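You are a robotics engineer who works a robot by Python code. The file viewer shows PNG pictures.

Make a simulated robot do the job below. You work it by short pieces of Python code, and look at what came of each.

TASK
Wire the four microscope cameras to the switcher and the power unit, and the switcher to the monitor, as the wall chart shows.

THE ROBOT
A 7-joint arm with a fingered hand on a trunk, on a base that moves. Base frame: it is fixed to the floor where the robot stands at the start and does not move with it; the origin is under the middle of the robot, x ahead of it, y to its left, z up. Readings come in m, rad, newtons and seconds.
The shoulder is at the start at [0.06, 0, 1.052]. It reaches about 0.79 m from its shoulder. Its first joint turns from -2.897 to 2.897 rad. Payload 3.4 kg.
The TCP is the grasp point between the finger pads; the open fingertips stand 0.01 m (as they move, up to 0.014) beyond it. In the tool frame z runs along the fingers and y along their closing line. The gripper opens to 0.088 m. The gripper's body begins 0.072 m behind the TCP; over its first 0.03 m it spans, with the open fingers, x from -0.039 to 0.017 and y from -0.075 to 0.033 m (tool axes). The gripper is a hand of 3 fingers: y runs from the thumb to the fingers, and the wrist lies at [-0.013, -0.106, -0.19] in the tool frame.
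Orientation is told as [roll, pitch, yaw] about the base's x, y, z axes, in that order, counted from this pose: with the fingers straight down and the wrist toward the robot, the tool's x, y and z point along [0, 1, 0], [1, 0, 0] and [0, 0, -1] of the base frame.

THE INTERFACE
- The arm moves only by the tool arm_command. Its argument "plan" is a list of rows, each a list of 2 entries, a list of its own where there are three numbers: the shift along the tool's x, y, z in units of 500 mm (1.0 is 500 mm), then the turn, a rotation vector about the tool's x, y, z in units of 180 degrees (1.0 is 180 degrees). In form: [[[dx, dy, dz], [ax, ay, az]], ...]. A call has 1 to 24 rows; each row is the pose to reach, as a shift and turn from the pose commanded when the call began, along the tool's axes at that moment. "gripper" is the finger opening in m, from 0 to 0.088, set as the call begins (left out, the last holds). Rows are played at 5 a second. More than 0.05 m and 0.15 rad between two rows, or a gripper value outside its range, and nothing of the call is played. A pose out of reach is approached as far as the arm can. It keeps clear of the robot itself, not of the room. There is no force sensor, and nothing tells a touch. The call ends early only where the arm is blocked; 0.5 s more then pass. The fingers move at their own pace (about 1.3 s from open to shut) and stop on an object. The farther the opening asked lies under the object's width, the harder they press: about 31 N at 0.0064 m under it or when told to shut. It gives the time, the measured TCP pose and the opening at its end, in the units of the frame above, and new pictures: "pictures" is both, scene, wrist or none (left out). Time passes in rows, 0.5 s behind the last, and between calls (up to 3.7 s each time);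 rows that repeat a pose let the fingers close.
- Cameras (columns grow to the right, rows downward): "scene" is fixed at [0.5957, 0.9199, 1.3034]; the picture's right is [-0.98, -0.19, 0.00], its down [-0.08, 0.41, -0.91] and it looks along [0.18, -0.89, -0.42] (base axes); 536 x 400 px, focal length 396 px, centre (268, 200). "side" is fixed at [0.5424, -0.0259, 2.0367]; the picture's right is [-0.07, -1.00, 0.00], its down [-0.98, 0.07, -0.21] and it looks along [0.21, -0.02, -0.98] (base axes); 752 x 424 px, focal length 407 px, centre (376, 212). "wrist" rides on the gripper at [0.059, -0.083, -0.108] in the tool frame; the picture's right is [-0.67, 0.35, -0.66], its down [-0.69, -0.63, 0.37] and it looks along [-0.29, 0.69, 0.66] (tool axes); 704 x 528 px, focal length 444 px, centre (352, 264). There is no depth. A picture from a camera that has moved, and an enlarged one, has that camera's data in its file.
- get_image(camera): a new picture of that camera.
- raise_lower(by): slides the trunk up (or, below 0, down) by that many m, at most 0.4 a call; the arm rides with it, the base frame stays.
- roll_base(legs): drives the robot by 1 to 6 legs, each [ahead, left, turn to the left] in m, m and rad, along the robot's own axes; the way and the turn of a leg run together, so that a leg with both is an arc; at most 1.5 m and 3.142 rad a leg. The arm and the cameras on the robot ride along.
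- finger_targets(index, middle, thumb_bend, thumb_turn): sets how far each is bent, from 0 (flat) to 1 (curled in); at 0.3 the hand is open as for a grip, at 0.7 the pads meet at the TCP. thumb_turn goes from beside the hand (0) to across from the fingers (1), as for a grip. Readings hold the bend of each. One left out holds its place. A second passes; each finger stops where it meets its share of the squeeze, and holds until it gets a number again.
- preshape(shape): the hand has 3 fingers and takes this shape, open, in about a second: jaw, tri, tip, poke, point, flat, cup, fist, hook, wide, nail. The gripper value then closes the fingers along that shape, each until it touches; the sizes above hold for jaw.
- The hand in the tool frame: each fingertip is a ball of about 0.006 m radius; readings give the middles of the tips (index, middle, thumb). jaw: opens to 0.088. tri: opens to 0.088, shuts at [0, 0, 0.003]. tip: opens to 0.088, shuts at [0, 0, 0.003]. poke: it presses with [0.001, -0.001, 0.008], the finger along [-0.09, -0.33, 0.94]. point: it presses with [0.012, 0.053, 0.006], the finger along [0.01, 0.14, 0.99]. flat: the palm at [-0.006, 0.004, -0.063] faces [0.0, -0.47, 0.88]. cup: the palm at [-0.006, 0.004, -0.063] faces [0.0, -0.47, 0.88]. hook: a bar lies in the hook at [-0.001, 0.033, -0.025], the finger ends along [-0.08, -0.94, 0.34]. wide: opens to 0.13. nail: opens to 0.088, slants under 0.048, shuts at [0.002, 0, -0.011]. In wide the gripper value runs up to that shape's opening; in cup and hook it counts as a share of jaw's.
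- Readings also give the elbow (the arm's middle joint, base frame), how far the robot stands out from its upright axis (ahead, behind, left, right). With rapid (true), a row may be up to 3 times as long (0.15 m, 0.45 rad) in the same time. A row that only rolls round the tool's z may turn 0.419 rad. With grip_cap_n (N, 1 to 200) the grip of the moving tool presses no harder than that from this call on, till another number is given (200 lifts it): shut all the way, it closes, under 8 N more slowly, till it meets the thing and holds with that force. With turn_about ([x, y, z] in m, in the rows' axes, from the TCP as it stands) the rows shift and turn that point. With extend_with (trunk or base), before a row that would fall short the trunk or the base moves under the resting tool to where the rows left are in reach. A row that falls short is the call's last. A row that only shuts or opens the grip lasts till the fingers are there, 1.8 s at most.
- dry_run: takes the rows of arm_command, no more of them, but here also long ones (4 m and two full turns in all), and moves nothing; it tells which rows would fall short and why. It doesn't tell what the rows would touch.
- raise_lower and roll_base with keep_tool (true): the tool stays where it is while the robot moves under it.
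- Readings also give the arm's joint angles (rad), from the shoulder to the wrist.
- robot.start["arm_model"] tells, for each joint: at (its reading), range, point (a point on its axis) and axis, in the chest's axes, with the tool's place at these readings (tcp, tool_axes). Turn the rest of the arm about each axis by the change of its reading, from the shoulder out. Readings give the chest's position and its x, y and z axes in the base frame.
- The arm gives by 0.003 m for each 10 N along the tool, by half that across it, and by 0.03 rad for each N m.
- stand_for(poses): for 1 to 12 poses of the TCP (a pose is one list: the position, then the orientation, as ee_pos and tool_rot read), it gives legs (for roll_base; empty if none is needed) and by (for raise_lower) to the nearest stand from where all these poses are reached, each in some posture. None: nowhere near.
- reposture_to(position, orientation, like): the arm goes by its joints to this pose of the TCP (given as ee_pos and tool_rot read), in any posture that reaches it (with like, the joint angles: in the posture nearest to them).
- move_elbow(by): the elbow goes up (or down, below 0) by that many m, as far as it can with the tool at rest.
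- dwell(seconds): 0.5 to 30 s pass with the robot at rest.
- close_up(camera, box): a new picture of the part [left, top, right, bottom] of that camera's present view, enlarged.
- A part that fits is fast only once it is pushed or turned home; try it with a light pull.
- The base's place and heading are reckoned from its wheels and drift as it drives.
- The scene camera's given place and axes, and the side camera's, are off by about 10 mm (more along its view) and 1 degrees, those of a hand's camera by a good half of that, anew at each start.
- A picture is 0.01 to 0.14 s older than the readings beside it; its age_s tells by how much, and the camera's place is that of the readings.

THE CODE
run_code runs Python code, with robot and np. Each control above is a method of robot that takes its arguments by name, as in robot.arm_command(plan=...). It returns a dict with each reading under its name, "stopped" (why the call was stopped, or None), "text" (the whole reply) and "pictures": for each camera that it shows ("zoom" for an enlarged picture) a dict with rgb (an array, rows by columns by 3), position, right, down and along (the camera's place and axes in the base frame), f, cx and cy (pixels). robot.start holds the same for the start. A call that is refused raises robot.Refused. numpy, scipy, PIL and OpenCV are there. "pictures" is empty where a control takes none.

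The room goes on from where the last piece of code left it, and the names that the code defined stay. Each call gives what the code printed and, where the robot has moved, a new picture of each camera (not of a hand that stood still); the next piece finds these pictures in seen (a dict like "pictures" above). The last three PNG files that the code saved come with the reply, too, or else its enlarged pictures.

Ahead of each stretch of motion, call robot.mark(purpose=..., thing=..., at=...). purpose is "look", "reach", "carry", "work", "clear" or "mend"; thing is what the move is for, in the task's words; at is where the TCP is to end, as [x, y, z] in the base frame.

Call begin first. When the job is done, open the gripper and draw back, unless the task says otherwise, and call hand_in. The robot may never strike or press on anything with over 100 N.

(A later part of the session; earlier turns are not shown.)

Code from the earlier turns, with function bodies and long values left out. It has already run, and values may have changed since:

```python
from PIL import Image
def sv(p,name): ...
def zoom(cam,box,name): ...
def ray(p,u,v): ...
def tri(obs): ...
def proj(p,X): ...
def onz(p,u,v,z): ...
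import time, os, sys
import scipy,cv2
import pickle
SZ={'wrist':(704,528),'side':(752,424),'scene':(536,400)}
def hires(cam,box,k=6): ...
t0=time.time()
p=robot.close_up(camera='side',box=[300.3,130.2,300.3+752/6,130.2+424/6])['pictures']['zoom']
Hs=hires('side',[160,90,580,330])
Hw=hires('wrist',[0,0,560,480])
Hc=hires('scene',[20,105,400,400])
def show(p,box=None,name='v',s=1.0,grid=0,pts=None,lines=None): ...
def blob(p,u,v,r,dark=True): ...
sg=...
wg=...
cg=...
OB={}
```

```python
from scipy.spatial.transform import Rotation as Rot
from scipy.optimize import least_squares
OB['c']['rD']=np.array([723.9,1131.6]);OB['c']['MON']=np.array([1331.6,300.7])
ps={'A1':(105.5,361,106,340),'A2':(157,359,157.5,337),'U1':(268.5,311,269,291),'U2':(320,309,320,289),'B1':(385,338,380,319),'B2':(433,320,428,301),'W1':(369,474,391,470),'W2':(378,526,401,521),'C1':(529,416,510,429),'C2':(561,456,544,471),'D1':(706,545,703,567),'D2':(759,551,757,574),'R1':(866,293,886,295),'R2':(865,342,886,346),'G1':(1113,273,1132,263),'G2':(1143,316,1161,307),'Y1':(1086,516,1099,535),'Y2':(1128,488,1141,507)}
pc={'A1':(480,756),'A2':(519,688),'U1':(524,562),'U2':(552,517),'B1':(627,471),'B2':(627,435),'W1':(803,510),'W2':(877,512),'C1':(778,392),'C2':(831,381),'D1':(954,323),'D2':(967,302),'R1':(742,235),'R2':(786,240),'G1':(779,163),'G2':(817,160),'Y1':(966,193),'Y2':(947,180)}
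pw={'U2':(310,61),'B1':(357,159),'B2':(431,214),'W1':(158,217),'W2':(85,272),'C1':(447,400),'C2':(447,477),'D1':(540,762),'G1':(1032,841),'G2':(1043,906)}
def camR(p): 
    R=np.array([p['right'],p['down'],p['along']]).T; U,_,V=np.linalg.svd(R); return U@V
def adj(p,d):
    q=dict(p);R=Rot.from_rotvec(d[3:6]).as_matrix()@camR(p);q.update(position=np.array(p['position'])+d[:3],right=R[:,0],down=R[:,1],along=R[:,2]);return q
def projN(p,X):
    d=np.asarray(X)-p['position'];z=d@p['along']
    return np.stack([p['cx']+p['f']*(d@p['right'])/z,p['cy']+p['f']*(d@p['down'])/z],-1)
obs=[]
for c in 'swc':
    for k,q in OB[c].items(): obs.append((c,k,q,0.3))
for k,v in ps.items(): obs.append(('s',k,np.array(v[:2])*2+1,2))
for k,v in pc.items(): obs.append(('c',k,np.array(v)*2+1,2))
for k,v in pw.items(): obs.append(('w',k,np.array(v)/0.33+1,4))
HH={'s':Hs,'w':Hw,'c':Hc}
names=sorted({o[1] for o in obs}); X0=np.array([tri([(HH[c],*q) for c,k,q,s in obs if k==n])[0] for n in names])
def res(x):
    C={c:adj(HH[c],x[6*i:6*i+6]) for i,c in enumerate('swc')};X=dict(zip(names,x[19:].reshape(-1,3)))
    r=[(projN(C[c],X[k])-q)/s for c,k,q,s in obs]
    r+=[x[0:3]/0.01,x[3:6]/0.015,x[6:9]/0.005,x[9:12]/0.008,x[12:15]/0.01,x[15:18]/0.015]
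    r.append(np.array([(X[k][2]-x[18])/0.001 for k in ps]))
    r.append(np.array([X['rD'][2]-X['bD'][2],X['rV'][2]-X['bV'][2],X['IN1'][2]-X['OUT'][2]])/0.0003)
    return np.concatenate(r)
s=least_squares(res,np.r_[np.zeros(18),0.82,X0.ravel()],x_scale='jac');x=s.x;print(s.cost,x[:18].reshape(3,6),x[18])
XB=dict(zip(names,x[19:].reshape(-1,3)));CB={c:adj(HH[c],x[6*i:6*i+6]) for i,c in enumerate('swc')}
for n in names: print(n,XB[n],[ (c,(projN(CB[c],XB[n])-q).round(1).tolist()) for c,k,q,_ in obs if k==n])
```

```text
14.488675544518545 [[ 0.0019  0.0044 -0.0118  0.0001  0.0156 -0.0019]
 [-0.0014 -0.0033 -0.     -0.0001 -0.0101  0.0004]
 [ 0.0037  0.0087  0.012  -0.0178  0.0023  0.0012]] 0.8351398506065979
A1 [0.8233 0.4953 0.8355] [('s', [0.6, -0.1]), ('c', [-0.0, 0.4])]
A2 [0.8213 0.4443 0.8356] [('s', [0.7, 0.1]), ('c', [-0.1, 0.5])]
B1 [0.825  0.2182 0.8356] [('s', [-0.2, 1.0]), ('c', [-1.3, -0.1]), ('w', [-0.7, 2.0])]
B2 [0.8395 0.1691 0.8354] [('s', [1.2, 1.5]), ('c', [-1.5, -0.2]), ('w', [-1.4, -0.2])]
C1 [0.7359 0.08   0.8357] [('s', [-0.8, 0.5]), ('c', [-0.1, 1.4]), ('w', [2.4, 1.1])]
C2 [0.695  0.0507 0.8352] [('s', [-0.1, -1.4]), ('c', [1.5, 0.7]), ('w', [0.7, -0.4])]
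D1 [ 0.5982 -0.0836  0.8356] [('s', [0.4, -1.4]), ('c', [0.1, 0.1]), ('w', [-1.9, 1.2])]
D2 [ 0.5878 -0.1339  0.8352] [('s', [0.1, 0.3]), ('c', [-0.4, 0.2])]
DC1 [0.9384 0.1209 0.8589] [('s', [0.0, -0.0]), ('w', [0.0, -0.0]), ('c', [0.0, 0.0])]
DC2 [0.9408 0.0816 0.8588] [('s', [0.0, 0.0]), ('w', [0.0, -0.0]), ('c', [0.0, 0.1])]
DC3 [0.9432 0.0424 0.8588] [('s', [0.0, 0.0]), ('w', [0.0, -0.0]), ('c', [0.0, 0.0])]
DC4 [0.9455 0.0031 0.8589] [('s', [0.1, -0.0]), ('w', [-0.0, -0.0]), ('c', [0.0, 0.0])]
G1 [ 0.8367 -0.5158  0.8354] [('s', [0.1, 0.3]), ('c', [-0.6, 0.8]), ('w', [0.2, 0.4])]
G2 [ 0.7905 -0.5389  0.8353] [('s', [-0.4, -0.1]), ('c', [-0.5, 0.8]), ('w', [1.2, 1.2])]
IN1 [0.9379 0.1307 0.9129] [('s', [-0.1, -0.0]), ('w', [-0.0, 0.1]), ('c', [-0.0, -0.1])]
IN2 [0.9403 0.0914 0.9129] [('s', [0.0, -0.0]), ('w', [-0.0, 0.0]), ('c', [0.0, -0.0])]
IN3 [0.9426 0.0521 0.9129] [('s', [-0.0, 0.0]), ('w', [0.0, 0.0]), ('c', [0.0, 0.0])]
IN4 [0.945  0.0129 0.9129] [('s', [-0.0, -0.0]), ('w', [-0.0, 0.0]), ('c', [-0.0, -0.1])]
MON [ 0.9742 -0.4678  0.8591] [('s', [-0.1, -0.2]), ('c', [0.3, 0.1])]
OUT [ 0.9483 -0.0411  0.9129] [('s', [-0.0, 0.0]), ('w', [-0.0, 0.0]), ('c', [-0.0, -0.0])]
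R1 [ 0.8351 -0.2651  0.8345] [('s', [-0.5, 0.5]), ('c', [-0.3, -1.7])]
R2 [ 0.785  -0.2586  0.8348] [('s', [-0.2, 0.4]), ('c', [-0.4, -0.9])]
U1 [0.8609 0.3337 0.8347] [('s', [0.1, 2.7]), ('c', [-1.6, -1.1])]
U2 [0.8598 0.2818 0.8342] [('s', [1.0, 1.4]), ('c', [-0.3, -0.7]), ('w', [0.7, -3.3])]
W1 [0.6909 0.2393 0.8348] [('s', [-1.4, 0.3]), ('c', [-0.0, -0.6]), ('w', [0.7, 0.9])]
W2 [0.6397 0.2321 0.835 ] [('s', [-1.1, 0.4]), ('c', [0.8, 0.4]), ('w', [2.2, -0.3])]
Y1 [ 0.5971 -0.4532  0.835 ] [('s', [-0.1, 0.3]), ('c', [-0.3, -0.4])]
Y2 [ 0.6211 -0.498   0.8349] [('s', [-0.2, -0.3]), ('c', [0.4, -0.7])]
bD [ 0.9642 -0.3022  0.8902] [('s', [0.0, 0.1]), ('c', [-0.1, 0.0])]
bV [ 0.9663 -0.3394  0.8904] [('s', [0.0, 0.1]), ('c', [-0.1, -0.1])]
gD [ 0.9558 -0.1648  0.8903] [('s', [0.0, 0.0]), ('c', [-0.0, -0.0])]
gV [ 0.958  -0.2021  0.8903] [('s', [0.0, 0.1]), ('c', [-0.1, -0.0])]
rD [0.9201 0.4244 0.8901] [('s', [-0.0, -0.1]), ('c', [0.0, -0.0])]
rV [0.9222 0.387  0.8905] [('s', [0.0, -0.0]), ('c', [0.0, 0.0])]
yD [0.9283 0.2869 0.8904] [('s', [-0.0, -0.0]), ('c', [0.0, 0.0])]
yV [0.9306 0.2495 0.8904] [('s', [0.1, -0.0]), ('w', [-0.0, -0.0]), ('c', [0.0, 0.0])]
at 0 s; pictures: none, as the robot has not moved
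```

```python
src=r'''
from scipy.spatial import ConvexHull
from scipy.ndimage import map_coordinates
def _sph(n=5):
    v=[]
    for a in np.linspace(0,np.pi/2,n):
        for b in np.linspace(0,np.pi/2,n): v.append([np.cos(a)*np.cos(b),np.cos(a)*np.sin(b),np.sin(a)])
    return np.unique(np.round(v,9),axis=0)
_S=_sph(); _SG=np.array([[a,b,c] for a in(-1,1) for b in(-1,1) for c in(-1,1)])
def rbox(c,h,r): return (np.array(c)+(_SG[:,None,:]*((np.array(h)-r)[None,None,:]+r*_S[None])).reshape(-1,3))
def ring(x,r,n=32): a=np.arange(n)*2*np.pi/n; return np.stack([np.full(n,x),r*np.cos(a),r*np.sin(a)],1)
def rect(x,w,t): return np.array([[x,a*w/2,b*t/2] for a in(-1,1) for b in(-1,1)])
def parts(kind,d):
    L,W,T,r,l,w,t,c,cy,cz,b,r1,r2=np.array(d)/1000
    body=rbox([-L/2,0,0],[L/2,W/2,T/2],r)
    if kind=='dc': tg=np.r_[ring(0,w/2),ring(l-c,w/2),ring(l,w/2-cy)]
    else: tg=np.r_[rect(0,w,t),rect(l-c,w,t),rect(l,w-2*cy,t-2*cz)]
    return [body,tg,np.r_[ring(-L,r1),ring(-L-b,r2)]]
DIM={'dc':[26,13,12,1.2,9,5.5,5.5,2,1.2,1.2,12,4,3],'usb':[26,17,10,1.2,9,13,5,2,1,1.2,12,4,3],'hd':[28,20,10,1.2,9,14,5,2,1,1.2,12,4,3]}
KIND=lambda n:{'A':'dc','B':'dc','C':'dc','D':'dc','W':'hd'}.get(n[0],'usb')
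def inpoly(H,Q,m=0):
    return (Q@H.equations[:,:2].T+H.equations[:,2]).max(1)<m
def fimg(p):
    if 'fl' not in p: p['fl']=cv2.GaussianBlur(p['rgb'].astype(np.float32),(0,0),0.9)
    return p['fl']
def edges(p,P3,rng,step=4,mask=None,minq=2.0):
    """P3: list of world point sets. gives (part,point,normal,strength)"""
    im=fimg(p);uv=[projN(p,P) for P in P3];Hs_=[ConvexHull(u) for u in uv];out=[]
    for i,(u,H) in enumerate(zip(uv,Hs_)):
        V=u[H.vertices];V2=np.roll(V,-1,0);ln=np.linalg.norm(V2-V,axis=1);cs=np.r_[0,np.cumsum(ln)]
        s=np.arange(0,cs[-1],step);j=np.clip(np.searchsorted(cs,s,side='right')-1,0,len(V)-1)
        T=(V2-V)[j]/ln[j,None];Q=V[j]+T*(s-cs[j])[:,None];N=np.stack([T[:,1],-T[:,0]],1)
        keep=(Q[:,0]>rng+3)&(Q[:,1]>rng+3)&(Q[:,0]<im.shape[1]-rng-3)&(Q[:,1]<im.shape[0]-rng-3)
        for k,H2 in enumerate(Hs_):
            if k!=i: keep&=~inpoly(H2,Q,2)
        if mask is not None: keep&=mask(Q)
        Q,N=Q[keep],N[keep]
        if not len(Q): continue
        ts=np.arange(-rng,rng+0.01,0.5);T=np.stack([-N[:,1],N[:,0]],1);prof=0
        for a in(-1.5,0,1.5):
            XY=Q[:,None]+ts[None,:,None]*N[:,None]+a*T[:,None]-0.5
            prof=prof+np.stack([map_coordinates(im[...,c],[XY[...,1],XY[...,0]],order=1,mode='nearest') for c in range(3)],-1)/3
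        g=np.linalg.norm(prof[:,2:]-prof[:,:-2],axis=2);tt=ts[1:-1]
        k=(g*np.exp(-0.5*(tt/(0.8*rng))**2)).argmax(1)
        for a in range(len(Q)):
            b=k[a]
            while 0<b<len(tt)-1 and (g[a,b+1]>g[a,b] or g[a,b-1]>g[a,b]): b+=1 if g[a,b+1]>g[a,b-1] else -1
            if 0<b<len(tt)-1 and g[a,b]>minq:
                y0,y1,y2=g[a,b-1:b+2];o=0.5*(y0-y2)/(y0-2*y1+y2-1e-9)
                out.append((i,*(Q[a]+N[a]*(tt[b]+0.5*o)),*N[a],y1))
    return np.array(out).reshape(-1,6)
def eres(p,P3,E):
    r=np.zeros(len(E))
    for i,P in enumerate(P3):
        m=E[:,0]==i
        if m.any(): r[m]=(E[m,1:3]*E[m,3:5]).sum(1)-(E[m,3:5]@projN(p,P).T).max(1)
    return r
def outl(p,P3):
    L=[]
    for P in P3:
        u=projN(p,P);V=u[ConvexHull(u).vertices];L+=list(zip(V,np.roll(V,-1,0)))
    return L
def place(ps_,R,t): return [P@R.T+t for P in ps_]
def Rz(a): return Rot.from_rotvec([0,0,a]).as_matrix()
def Ry(a): return Rot.from_rotvec([0,a,0]).as_matrix()
def Rx(a): return Rot.from_rotvec([a,0,0]).as_matrix()
def crop(p,P3,m=25,size=420,E=None,draw=True):
    u=np.concatenate([projN(p,P) for P in P3]);c=(u.min(0)+u.max(0))/2;h=(u.max(0)-u.min(0)).max()/2+m;s=size/(2*h)
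    M=np.array([[s,0,-(c[0]-h)*s+0.5*s-0.5],[0,s,-(c[1]-h)*s+0.5*s-0.5]]);im=cv2.warpAffine(p['rgb'],M,(size,size),flags=cv2.INTER_CUBIC if s>0.8 else cv2.INTER_LINEAR)
    f=lambda q:(int(round(((q[0]-c[0]+h)*s-0.5)*16)),int(round(((q[1]-c[1]+h)*s-0.5)*16)))
    if draw:
        for a,b in outl(p,P3): cv2.line(im,f(a),f(b),(255,0,255),1,cv2.LINE_AA,4)
    if E is not None:
        for e in E: cv2.circle(im,f(e[1:3]),14,(0,255,0),-1,cv2.LINE_AA,4)
    return im
def sheet(ims,name,n=3):
    ims=list(ims)
    while len(ims)%n: ims.append(np.zeros_like(ims[0]))
    Image.fromarray(np.vstack([np.hstack(ims[i:i+n]) for i in range(0,len(ims),n)])).save(name+'.png')
'''
open('vis.py','w').write(src);exec(src)
for c in CB: fimg(CB[c])
PL={}
for n,v in ps.items():
    a=onz(CB['s'],v[0]*2+1,v[1]*2+1,0.835);b=onz(CB['s'],v[2]*2+1,v[3]*2+1,0.835);h=np.arctan2(*(b-a)[[1,0]])
    PL[n]=np.r_[XB[n]+0.013*np.array([np.cos(h),np.sin(h),0]),h]
def fitgroup(ns,kind):
    x=np.r_[DIM[kind],np.concatenate([PL[n]*[1000,1000,1000,100] for n in ns])];x0=x.copy()
    def P(x,i): q=x[13+4*i:17+4*i]; return place(parts(kind,x[:13]),Rz(q[3]/100),q[:3]/1000)
    vs=[(i,c) for i,n in enumerate(ns) for c in 'swc' if c!='w' or n in pw]
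    for rng in(7,5,3,2.5,2):
        Es=[edges(CB[c],P(x,i),rng*(1.8 if c=='w' else 1),3) for i,c in vs]
        def f(x):
            PP=[P(x,i) for i in range(len(ns))]
            return np.concatenate([eres(CB[c],PP[i],E) for (i,c),E in zip(vs,Es)]+[(x[:13]-x0[:13])*0.3])
        s=least_squares(f,x,loss='cauchy',f_scale=rng/4,max_nfev=8);x=s.x
    print(kind,x[:13].round(2),np.median(abs(s.fun)))
    DIM[kind]=x[:13].copy()
    for i,n in enumerate(ns): PL[n]=x[13+4*i:17+4*i]/[1000,1000,1000,100];print(n,PL[n],np.degrees(PL[n][3]).round(1))
    return [crop(CB[c],P(x,i),12,300) for i,c in vs]
t0=time.time()
a=fitgroup(['W1','W2'],'hd');b=fitgroup(['C1','C2','B1','B2','A1','A2','D1','D2'],'dc');c=fitgroup(['U2','U1','G1','G2','R1','R2','Y1','Y2'],'usb')
sheet(a[:3]+b[:3]+b[6:9]+c[:3]+c[5:8],'a',5);print(time.time()-t0)
```

```text
hd [27.23 18.8  11.    1.35  8.97 14.3   3.79  4.93  0.05  3.25 13.27  3.61  2.57] 0.4713813275099028
W1 [ 0.6933  0.226   0.8342 -1.4154] -81.1
W2 [ 0.642   0.2189  0.8345 -1.3954] -79.9
dc [27.19 11.51 11.45  1.73  9.21  3.8   5.5   0.61  0.5   1.2   9.8   3.23  2.72] 0.3065948588066476
C1 [0.7286 0.0915 0.8349 2.0931] 119.9
C2 [0.6864 0.0617 0.8351 2.1934] 125.7
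B1 [0.8377 0.2217 0.8354 0.281 ] 16.1
B2 [0.8521 0.1724 0.8354 0.2725] 15.6
A1 [ 0.8365  0.4954  0.8358 -0.033 ] -1.9
A2 [ 0.835   0.4443  0.8357 -0.0119] -0.7
D1 [ 0.5849 -0.0802  0.8354  2.9195] 167.3
D2 [ 0.5755 -0.1308  0.8353  2.9198] 167.3
usb [27.12 15.49  9.68  1.86  9.16 11.65  4.4   2.17  0.66  1.5   8.89  3.6   2.8 ] 0.19117835948577522
U2 [ 0.873   0.2821  0.8344 -0.0257] -1.5
U1 [ 0.8741  0.3333  0.8345 -0.0354] -2.0
G1 [ 0.8428 -0.5296  0.834  -1.1226] -64.3
G2 [ 0.7968 -0.5521  0.834  -1.1262] -64.5
R1 [ 0.8325 -0.2768  0.8347 -1.7589] -100.8
R2 [ 0.7818 -0.2701  0.8345 -1.8259] -104.6
Y1 [ 0.5858 -0.459   0.8346 -2.6567] -152.2
Y2 [ 0.61   -0.5041  0.8346 -2.6589] -152.3
20.786234378814697
at 0 s; pictures: a.png
```

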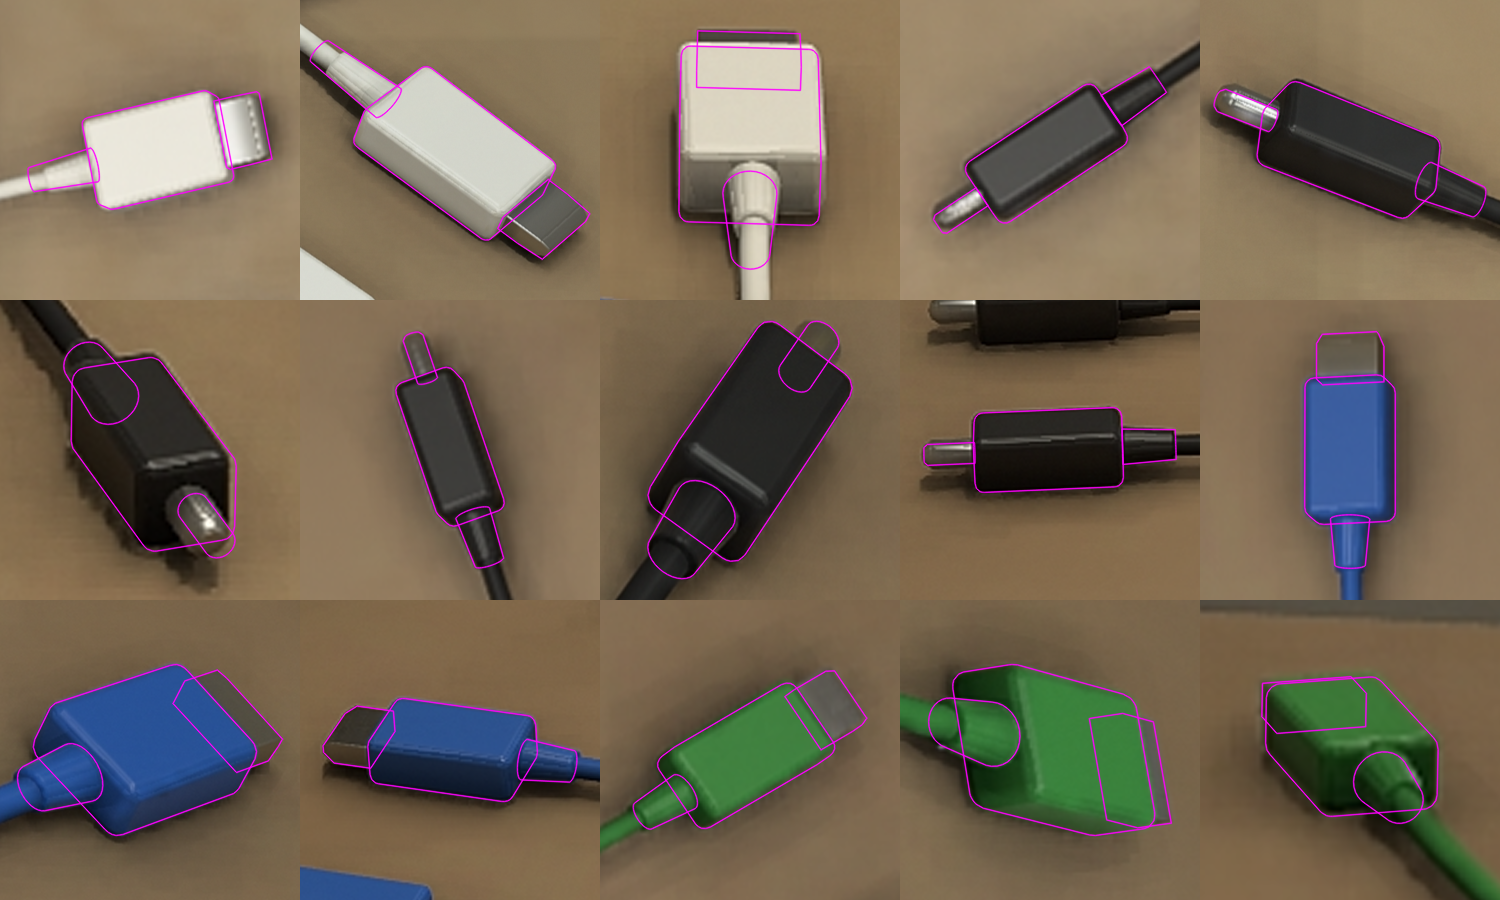

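```python
zoom('scene',[336,180,536,400],'a');zoom('side',[280,290,500,424],'b');zoom('wrist',[0,280,330,528],'c')
for u,v in [(22,1439),(1200,1280),(2484,1107),(2270,130)]: print(onz(CB['s'],u,v,0.8296))
print(robot.stand_for(poses=[[0.92,0.12,0.86,0,0,-1.51],[0.92,0.12,0.915,0,0,-1.51]]))
```

```text
[0.4858 0.5843 0.8296]
[0.5164 0.0254 0.8296]
[ 0.5506 -0.6003  0.8296]
[ 1.0609 -0.5746  0.8296]
{'stopped': None, 'text': 'legs: [[0.45, 0.225, 0.0]]\nby: -0.2', 'legs': [[0.45, 0.225, 0.0]], 'by': -0.2, 'pictures': {}}
at 0 s; pictures: scene, wrist, side, a.png, b.png, c.png
```

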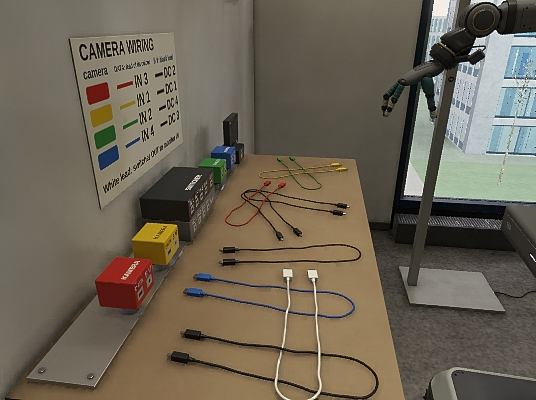

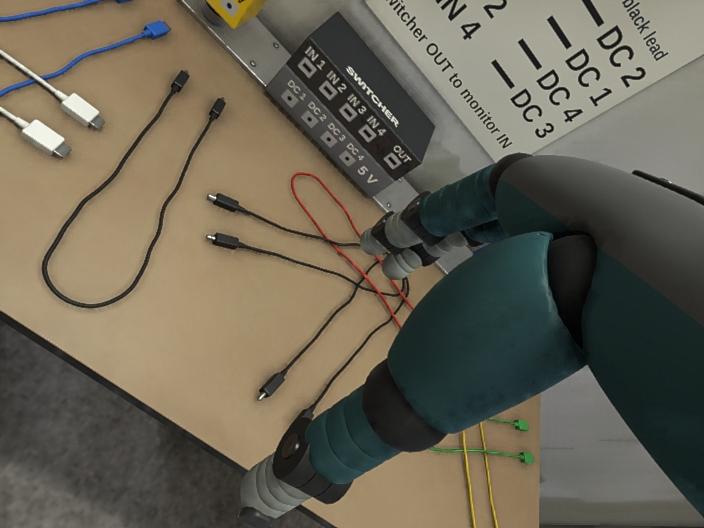

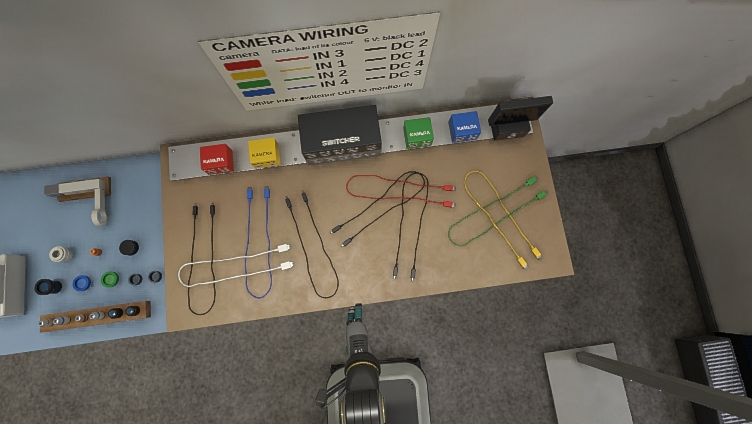

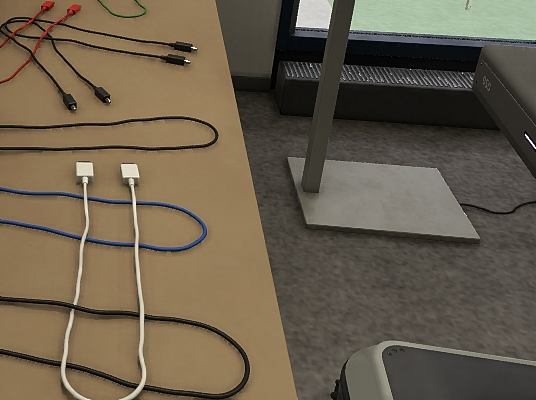

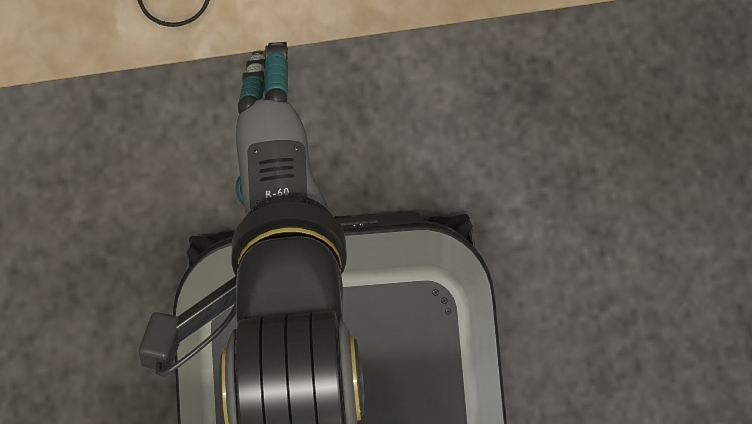

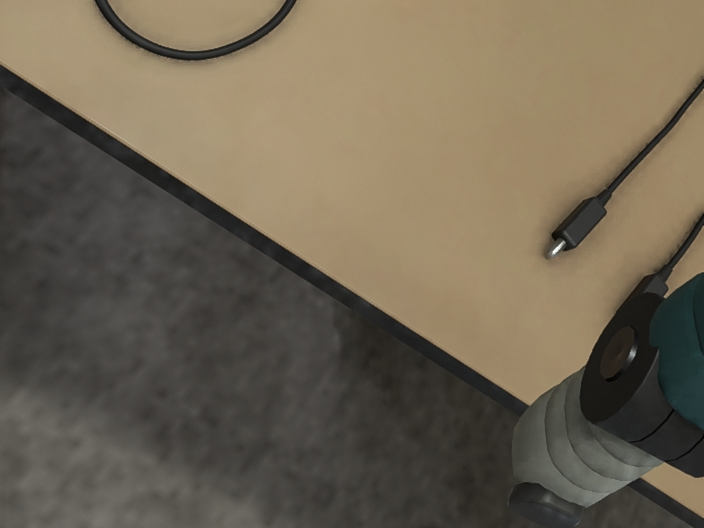

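```python
src2=r'''
AM=robot.start['arm_model'];Q0=np.array(AM['at']);QR=np.array(AM['range']);AP=np.array(AM['point']);AX=np.array(AM['axis']);AX/=np.linalg.norm(AX,axis=1)[:,None]
def orth(R): U,_,V=np.linalg.svd(R); return U@V
TR0=orth(np.array(AM['tool_axes']).T);TP0=np.array(AM['tcp'])
def _rod(a,t):
    K=np.array([[0,-a[2],a[1]],[a[2],0,-a[0]],[-a[1],a[0],0]]);return np.eye(3)+np.sin(t)*K+(1-np.cos(t))*K@K
def fk(q):
    R=np.eye(3);t=np.zeros(3);P=[];A=[]
    for i in range(7):
        P.append(R@AP[i]+t);A.append(R@AX[i]);Ri=_rod(AX[i],q[i]-Q0[i]);t=t+R@(AP[i]-Ri@AP[i]);R=R@Ri
    p=R@TP0+t;P=np.array(P);A=np.array(A)
    return p,R@TR0,np.r_[np.cross(A,p-P).T,A.T],P
def ik(p,R,q,it=60,k0=0.15):
    q=np.array(q,float);mid=QR.mean(1);hw=(QR[:,1]-QR[:,0])/2
    for i in range(it):
        a,B,J,P=fk(q);e=np.r_[p-a,0.3*Rot.from_matrix(R@B.T).as_rotvec()];J=J*np.r_[1,1,1,.3,.3,.3][:,None]
        Ji=J.T@np.linalg.inv(J@J.T+1e-4*np.eye(6));u=(q-mid)/hw;g=-k0*u**5;g[2]-=0.02*q[2]
        d=Ji@e+((np.eye(7)-np.linalg.pinv(J)@J)@g if i<it-6 else 0);d*=min(1,0.3/max(abs(d).max(),1e-9));q=np.clip(q+d,QR[:,0],QR[:,1])
    a,B,J,P=fk(q);return q,np.linalg.norm(p-a)+0.3*np.linalg.norm(Rot.from_matrix(R@B.T).as_rotvec())
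RREF=np.array([[0,1,0],[1,0,0],[0,0,-1.]]).T
def rpy2R(r): return Rot.from_euler('xyz',r).as_matrix()@RREF
def R2rpy(R): return Rot.from_matrix(R@RREF.T).as_euler('xyz')
def toolR(h,tilt): return Rz(h)@Ry(-tilt)@np.diag([1,-1,-1.])
'''
open('kin.py','w').write(src2);exec(src2)
HD=np.arctan2(XB['bV'][0]-XB['rD'][0],XB['rD'][1]-XB['bV'][1]);print(HD,toolR(0,0.5))
for tilt in(10,30,40):
  for bx,by in((0.28,0.33),(0.30,0.2),(0.31,-0.1)):
    out=[]
    for k in['rD','yD','DC1','IN1','DC4','OUT','gV','bV','MON']:
        R=toolR(HD,np.radians(tilt));p=XB[k]-Rz(HD)@[0.015,0,0]-[bx,by,1.0515]
        w=p+R@[-0.013,-0.106,-0.19]-[0.06,0,0]
        out.append('%s %.3f'%(k,np.linalg.norm(w)))
    print(tilt,bx,by,out)
for n in PL:
    R=toolR(PL[n][3],np.radians(30));p=PL[n][:3]-[0.29,0.33 if PL[n][1]>0.15 else -0.1,1.0515]
    best=[]
    for q7 in(-2,0,2):
        q,e=ik(p,R,[0,0.5,0,1.2,0,1,q7]);
        if e<1e-3: best.append(q.round(2).tolist())
    print(n,np.degrees(PL[n][3]).round(),best[:1],best[-1:])
```

```text
0.0604015832516678 [[ 0.8776  0.      0.4794]
 [ 0.     -1.      0.    ]
 [ 0.4794  0.     -0.8776]]
10 0.28 0.33 ['rD 0.550', 'yD 0.525', 'DC1 0.542', 'IN1 0.542', 'DC4 0.584', 'OUT 0.606', 'gV 0.699', 'bV 0.797', 'MON 0.898']
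10 0.3 0.2 ['rD 0.592', 'yD 0.536', 'DC1 0.512', 'IN1 0.514', 'DC4 0.527', 'OUT 0.541', 'gV 0.610', 'bV 0.695', 'MON 0.787']
10 0.31 -0.1 ['rD 0.791', 'yD 0.694', 'DC1 0.596', 'IN1 0.603', 'DC4 0.548', 'OUT 0.538', 'gV 0.521', 'bV 0.547', 'MON 0.599']
30 0.28 0.33 ['rD 0.492', 'yD 0.464', 'DC1 0.485', 'IN1 0.482', 'DC4 0.531', 'OUT 0.553', 'gV 0.655', 'bV 0.758', 'MON 0.864']
30 0.3 0.2 ['rD 0.540', 'yD 0.478', 'DC1 0.453', 'IN1 0.452', 'DC4 0.470', 'OUT 0.483', 'gV 0.560', 'bV 0.651', 'MON 0.750']
30 0.31 -0.1 ['rD 0.753', 'yD 0.649', 'DC1 0.546', 'IN1 0.550', 'DC4 0.493', 'OUT 0.478', 'gV 0.461', 'bV 0.490', 'MON 0.549']
40 0.28 0.33 ['rD 0.468', 'yD 0.439', 'DC1 0.462', 'IN1 0.456', 'DC4 0.510', 'OUT 0.531', 'gV 0.637', 'bV 0.743', 'MON 0.852']
40 0.3 0.2 ['rD 0.519', 'yD 0.455', 'DC1 0.429', 'IN1 0.426', 'DC4 0.447', 'OUT 0.458', 'gV 0.540', 'bV 0.634', 'MON 0.736']
40 0.31 -0.1 ['rD 0.738', 'yD 0.631', 'DC1 0.526', 'IN1 0.528', 'DC4 0.471', 'OUT 0.453', 'gV 0.435', 'bV 0.466', 'MON 0.529']
A1 -2.0 [[-1.25, 1.2, -0.97, 1.44, 0.11, 0.89, 2.41]] [[-1.21, 1.15, -0.88, 1.44, -0.03, 0.89, 2.49]]
A2 -1.0 [[-1.26, 1.16, -1.01, 1.63, 0.13, 0.72, 2.31]] [[-1.21, 1.1, -0.93, 1.63, -0.02, 0.72, 2.42]]
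U1 -2.0 [[-1.0, 1.15, -1.0, 1.64, 0.14, 0.54, 2.13]] [[-0.93, 1.07, -0.9, 1.64, -0.08, 0.53, 2.29]]
U2 -1.0 [[-0.9, 1.12, -1.0, 1.71, 0.16, 0.41, 2.02]] [[-0.85, 1.05, -0.91, 1.71, -0.08, 0.41, 2.21]]
B1 16.0 [[-0.53, 0.75, -0.69, 2.03, -2.32, 0.15, -2.41]] [[-0.68, 0.86, -0.87, 2.03, -0.12, -0.1, 1.8]]
B2 16.0 [[-0.27, 0.75, -0.56, 1.92, -2.41, 0.15, -2.46]] [[-0.44, 0.84, -0.77, 1.92, -0.17, -0.11, 1.71]]
W1 -81.0 [[0.32, 0.85, 0.45, 1.67, -0.76, 1.52, -2.62]] [[-0.91, 1.39, -1.25, 1.67, 0.6, 1.43, 2.66]]
W2 -80.0 [[0.37, 0.71, 0.45, 1.94, -0.77, 1.4, -2.57]] [[-1.06, 1.37, -1.28, 1.94, 0.64, 1.32, 2.57]]
C1 120.0 [[0.17, 0.6, 0.33, 2.1, 1.54, 0.49, -1.69]] [[0.77, 0.94, 1.0, 2.1, 0.08, 0.1, -0.57]]
C2 126.0 [[0.19, 0.52, 0.25, 2.22, 1.47, 0.62, -1.77]] [[0.89, 0.84, 0.98, 2.22, 0.62, 0.21, -1.21]]
D1 167.0 [[0.47, 0.55, 0.15, 2.14, 0.59, 1.1, -1.94]] [[0.76, 0.6, 0.46, 2.14, 0.42, 1.03, -1.79]]
D2 167.0 [[0.61, 0.57, 0.14, 2.09, 0.48, 1.17, -1.98]] [[0.87, 0.61, 0.42, 2.09, 0.32, 1.12, -1.85]]
R1 -101.0 [] []
R2 -105.0 [[0.21, 1.42, 0.19, 0.47, -0.55, 1.98, -2.85]] [[0.21, 1.42, 0.18, 0.47, -0.55, 1.98, -2.85]]
G1 -64.0 [] []
G2 -65.0 [] []
Y1 -152.0 [[0.9, 1.27, 0.2, 0.77, -0.4, 1.91, -2.61]] [[0.91, 1.27, 0.23, 0.77, -0.42, 1.91, -2.6]]
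Y2 -152.0 [] []
at 0 s; pictures: none, as the robot has not moved
```

```python
show(Hs,[1100,460,1800,800],'a',2);show(Hc,[1200,440,1750,760],'b',2.5);show(Hs,[80,900,820,1280],'c',1.8)
```

```text
at 0 s; pictures: a.png, b.png, c.png
```

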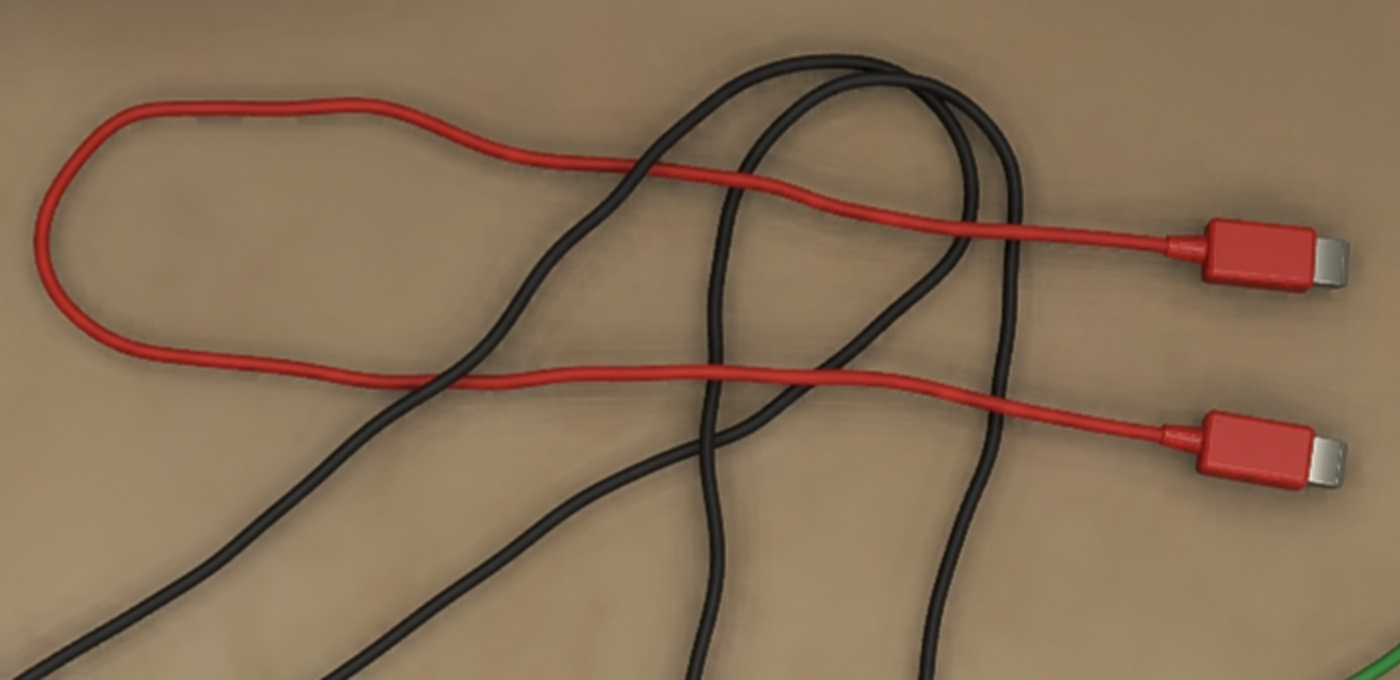

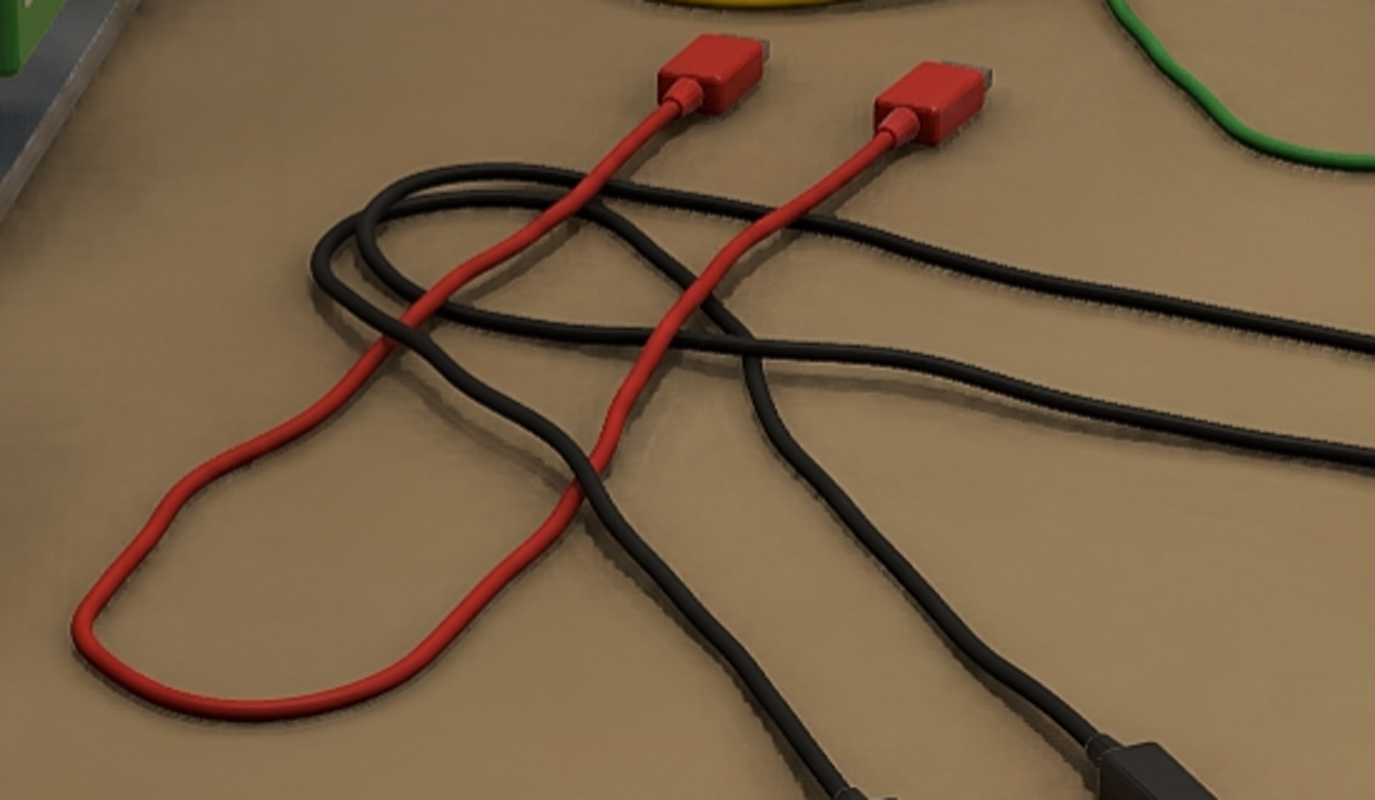

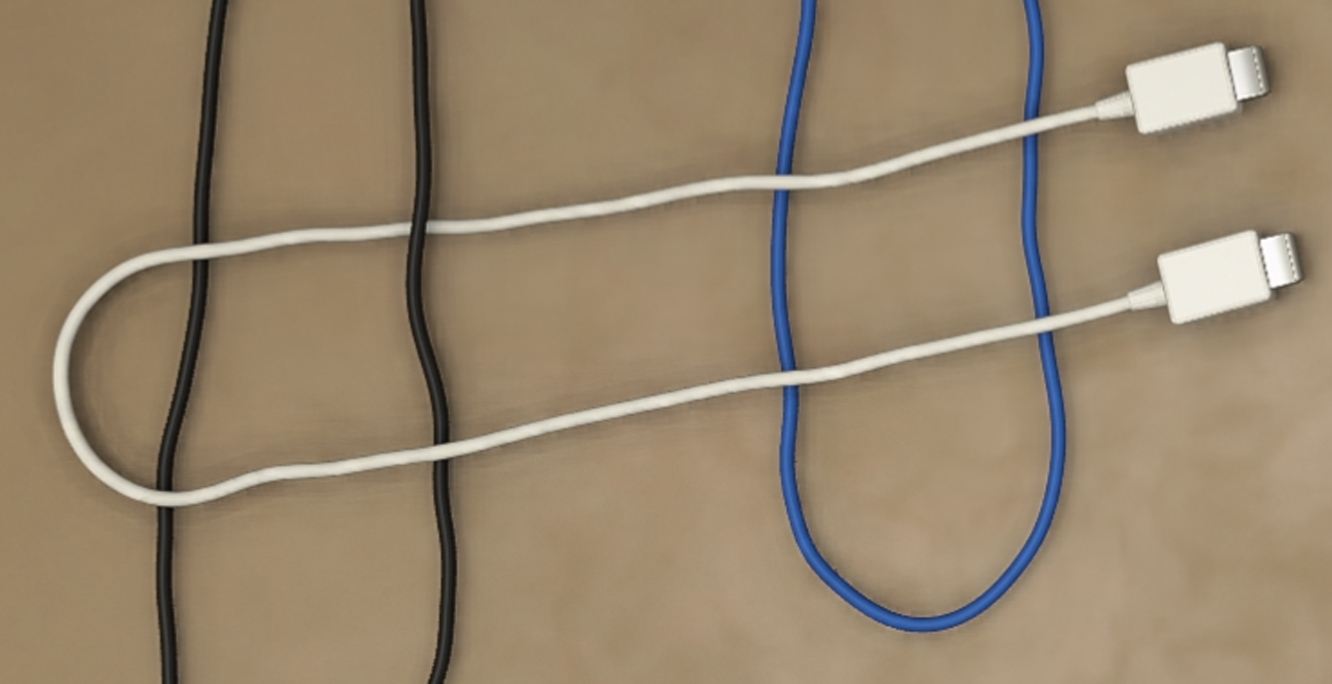

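```python
LOG=[]
def rd(r):
    global ST; ST=r; LOG.append({k:v for k,v in r.items() if k not in('pictures',)})
    print('t',r['time_s'],'stop',r['stopped'],'ee',r['ee_pos'],r['tool_rot'],'w',r['width'],'q',r['joint angles'],'base',r['robot x, y, heading'],'chest',r['chest position'])
    return r
robot.mark(purpose='reach',thing='black lead',at=[0.836,0.168,0.837])
r=rd(robot.roll_base(legs=[[0.22,0.22,0.06]]));print(r['text'])
r=rd(robot.preshape(shape='tip'));print(r['text'])
```

```text
t 2.4 stop None ee [0.6806, 0.2836, 1.1332] [-0.002, 0.0, 0.064] w 0.0878 q [0.061, -0.182, 0.08, 1.831, 0.0, 0.845, 0.023] base [0.2225, 0.2315, 0.066] chest [0.2182, 0.2333, 1.0515]
time_s: 2.4
ee_pos: [0.6806, 0.2836, 1.1332]
tool_rot: [-0.002, 0.0, 0.064]
width: 0.0878
shape: jaw
bend: [0.3, 0.3, 0.3, 0.97]
fingertips: [[0.0053, 0.0489, 0.002], [-0.0087, 0.0504, 0.0031], [-0.0001, -0.0505, 0.0014]]
joint angles: [0.061, -0.182, 0.08, 1.831, 0.0, 0.845, 0.023]
elbow: [0.267, 0.2374, 1.315]
trunk travel left (down, up): [-0.525, 0.065]
robot x, y, heading: [0.2225, 0.2315, 0.066]
stands out: [0.529, 0.278, 0.279, 0.276]
chest position: [0.2182, 0.2333, 1.0515]
chest axes: [[0.998, 0.0639, 0.0004], [-0.0639, 0.998, -0.0007], [-0.0005, 0.0006, 1.0]]
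t 3.2 stop None ee [0.6804, 0.2833, 1.1332] [-0.002, 0.0, 0.064] w 0.0861 q [0.061, -0.182, 0.08, 1.831, 0.0, 0.845, 0.023] base [0.2224, 0.2313, 0.066] chest [0.218, 0.233, 1.0515]
time_s: 3.2
ee_pos: [0.6804, 0.2833, 1.1332]
tool_rot: [-0.002, 0.0, 0.064]
width: 0.0861
shape: tip
bend: [0.31, 0.91, 0.3, 0.97]
fingertips: [[-0.0001, 0.0478, 0.0032], [-0.0087, -0.0031, -0.0368], [-0.0001, -0.0505, 0.0014]]
joint angles: [0.061, -0.182, 0.08, 1.831, 0.0, 0.845, 0.023]
elbow: [0.2666, 0.2364, 1.3127]
trunk travel left (down, up): [-0.525, 0.065]
robot x, y, heading: [0.2224, 0.2313, 0.066]
stands out: [0.52, 0.278, 0.279, 0.276]
chest position: [0.218, 0.233, 1.0515]
chest axes: [[0.998, 0.064, 0.0005], [-0.064, 0.998, -0.0006], [-0.0006, 0.0005, 1.0]]
at 3 s; pictures: scene, wrist, side
```

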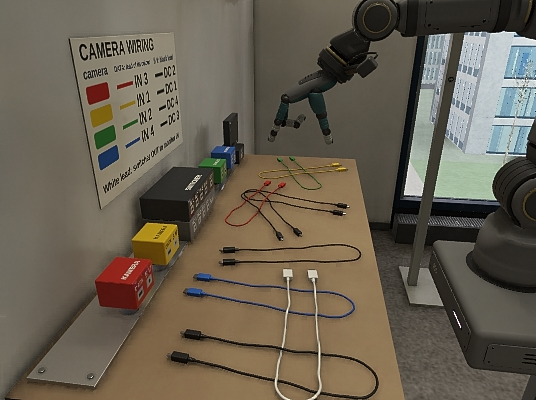

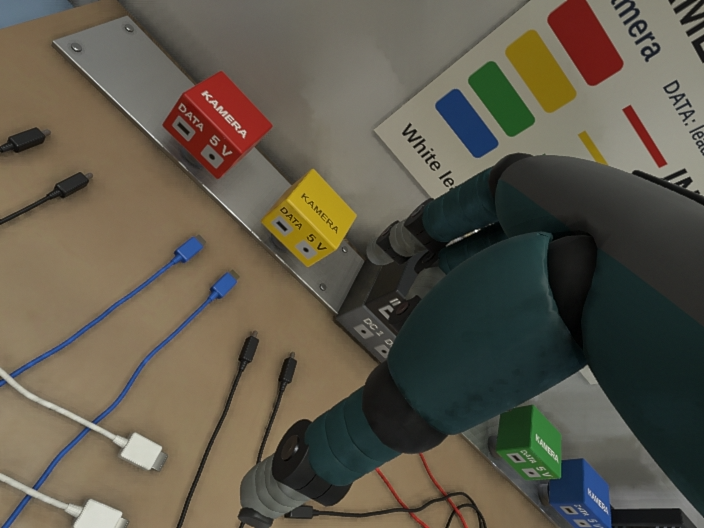

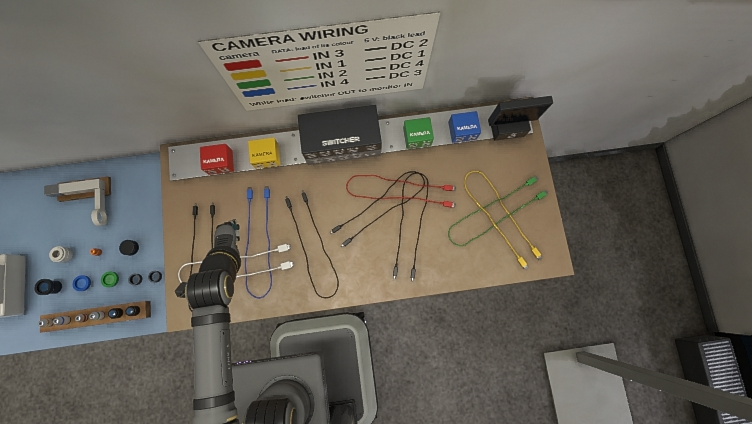

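```python
def fixcam(p,c):
    q=dict(p)
    for k in('position','right','down','along'): q[k]=CB[c][k]
    return q
a=fixcam(zoom('side',[200,290,400,424],'a'),'s');b=fixcam(zoom('scene',[380,200,536,400],'b'),'c');zoom('scene',[250,40,390,150],'c')
W1=hires('wrist',[40,20,420,400]);W1b=hires('wrist',[480,390,640,528]);ST1=ST
```

```text
at 3 s; pictures: a.png, b.png, c.png
```

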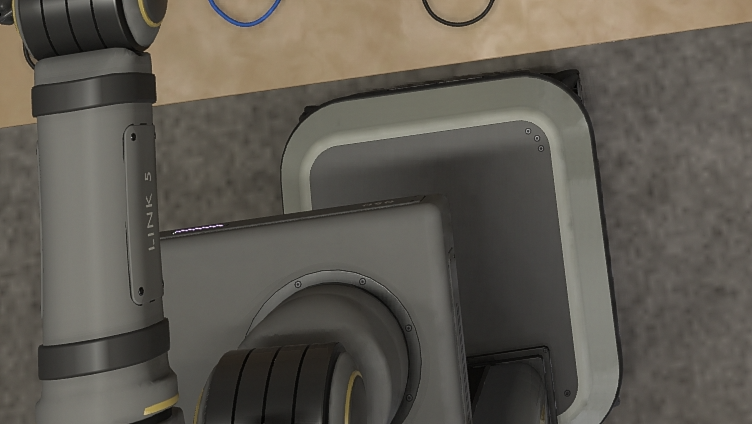

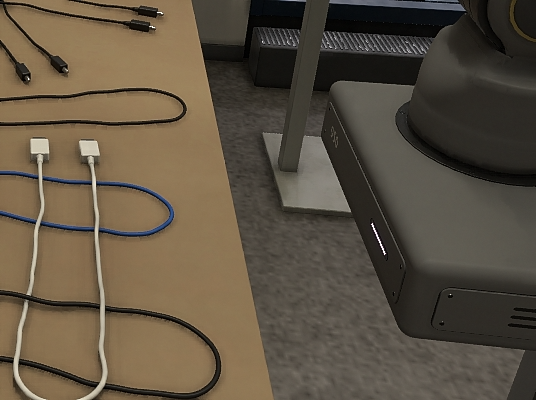

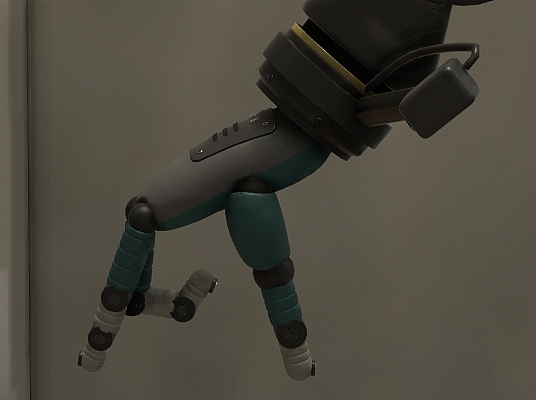

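```python
L_,e=tri([(a,199,229),(b,379,238)]);print(L_,e)
o,d=ray(b,402,333);n=np.array([np.cos(.064),np.sin(.064),0]);print('low corner',o+d*((L_-o)@n-0.005)/(d@n));o,d=ray(b,410,268);print('top corner',o+d*((L_-o)@n-0.01)/(d@n))
print('front from chest',(L_-ST['chest position'])@n,'gap to table',(np.array([0.5164,0.0254,0.83])-L_)@n)
for H in(W1,W1b):
    H['g']=H['rgb'].astype(np.float32).mean(2)
O1={}
for H,ks in((W1,['rD','rV','yD','yV','DC1']),(W1b,['gD','gV'])):
    A=adj(H,np.r_[-0.0014,-0.0033,0,0,-0.0101,0])
    for k in ks:
        u=projN(A,XB[k]);print(k,u)
show(W1,[600,400,2200,2000],'a',0.6,100,pts=[projN(adj(W1,np.r_[-0.0014,-0.0033,0,0,-0.0101,0]),XB[k]) for k in XB])
show(W1b,None,'b',0.8,100,pts=[projN(adj(W1b,np.r_[-0.0014,-0.0033,0,0,-0.0101,0]),XB[k]) for k in XB])
```

```text
[0.386  0.348  0.8629] [0.0006, 0.0006]
low corner [0.3768 0.413  0.825 ]
top corner [0.3734 0.3878 0.8687]
front from chest 0.1749662280415077 gap to table 0.10954552565174072
rD [871.3936 720.0263]
rV [1042.5242  888.4335]
yD [1461.9928 1304.181 ]
yV [1606.0971 1447.1806]
DC1 [1949.7327 1935.0649]
gD [225.8662 475.04  ]
gV [315.7337 564.0857]
at 3 s; pictures: a.png, b.png
```

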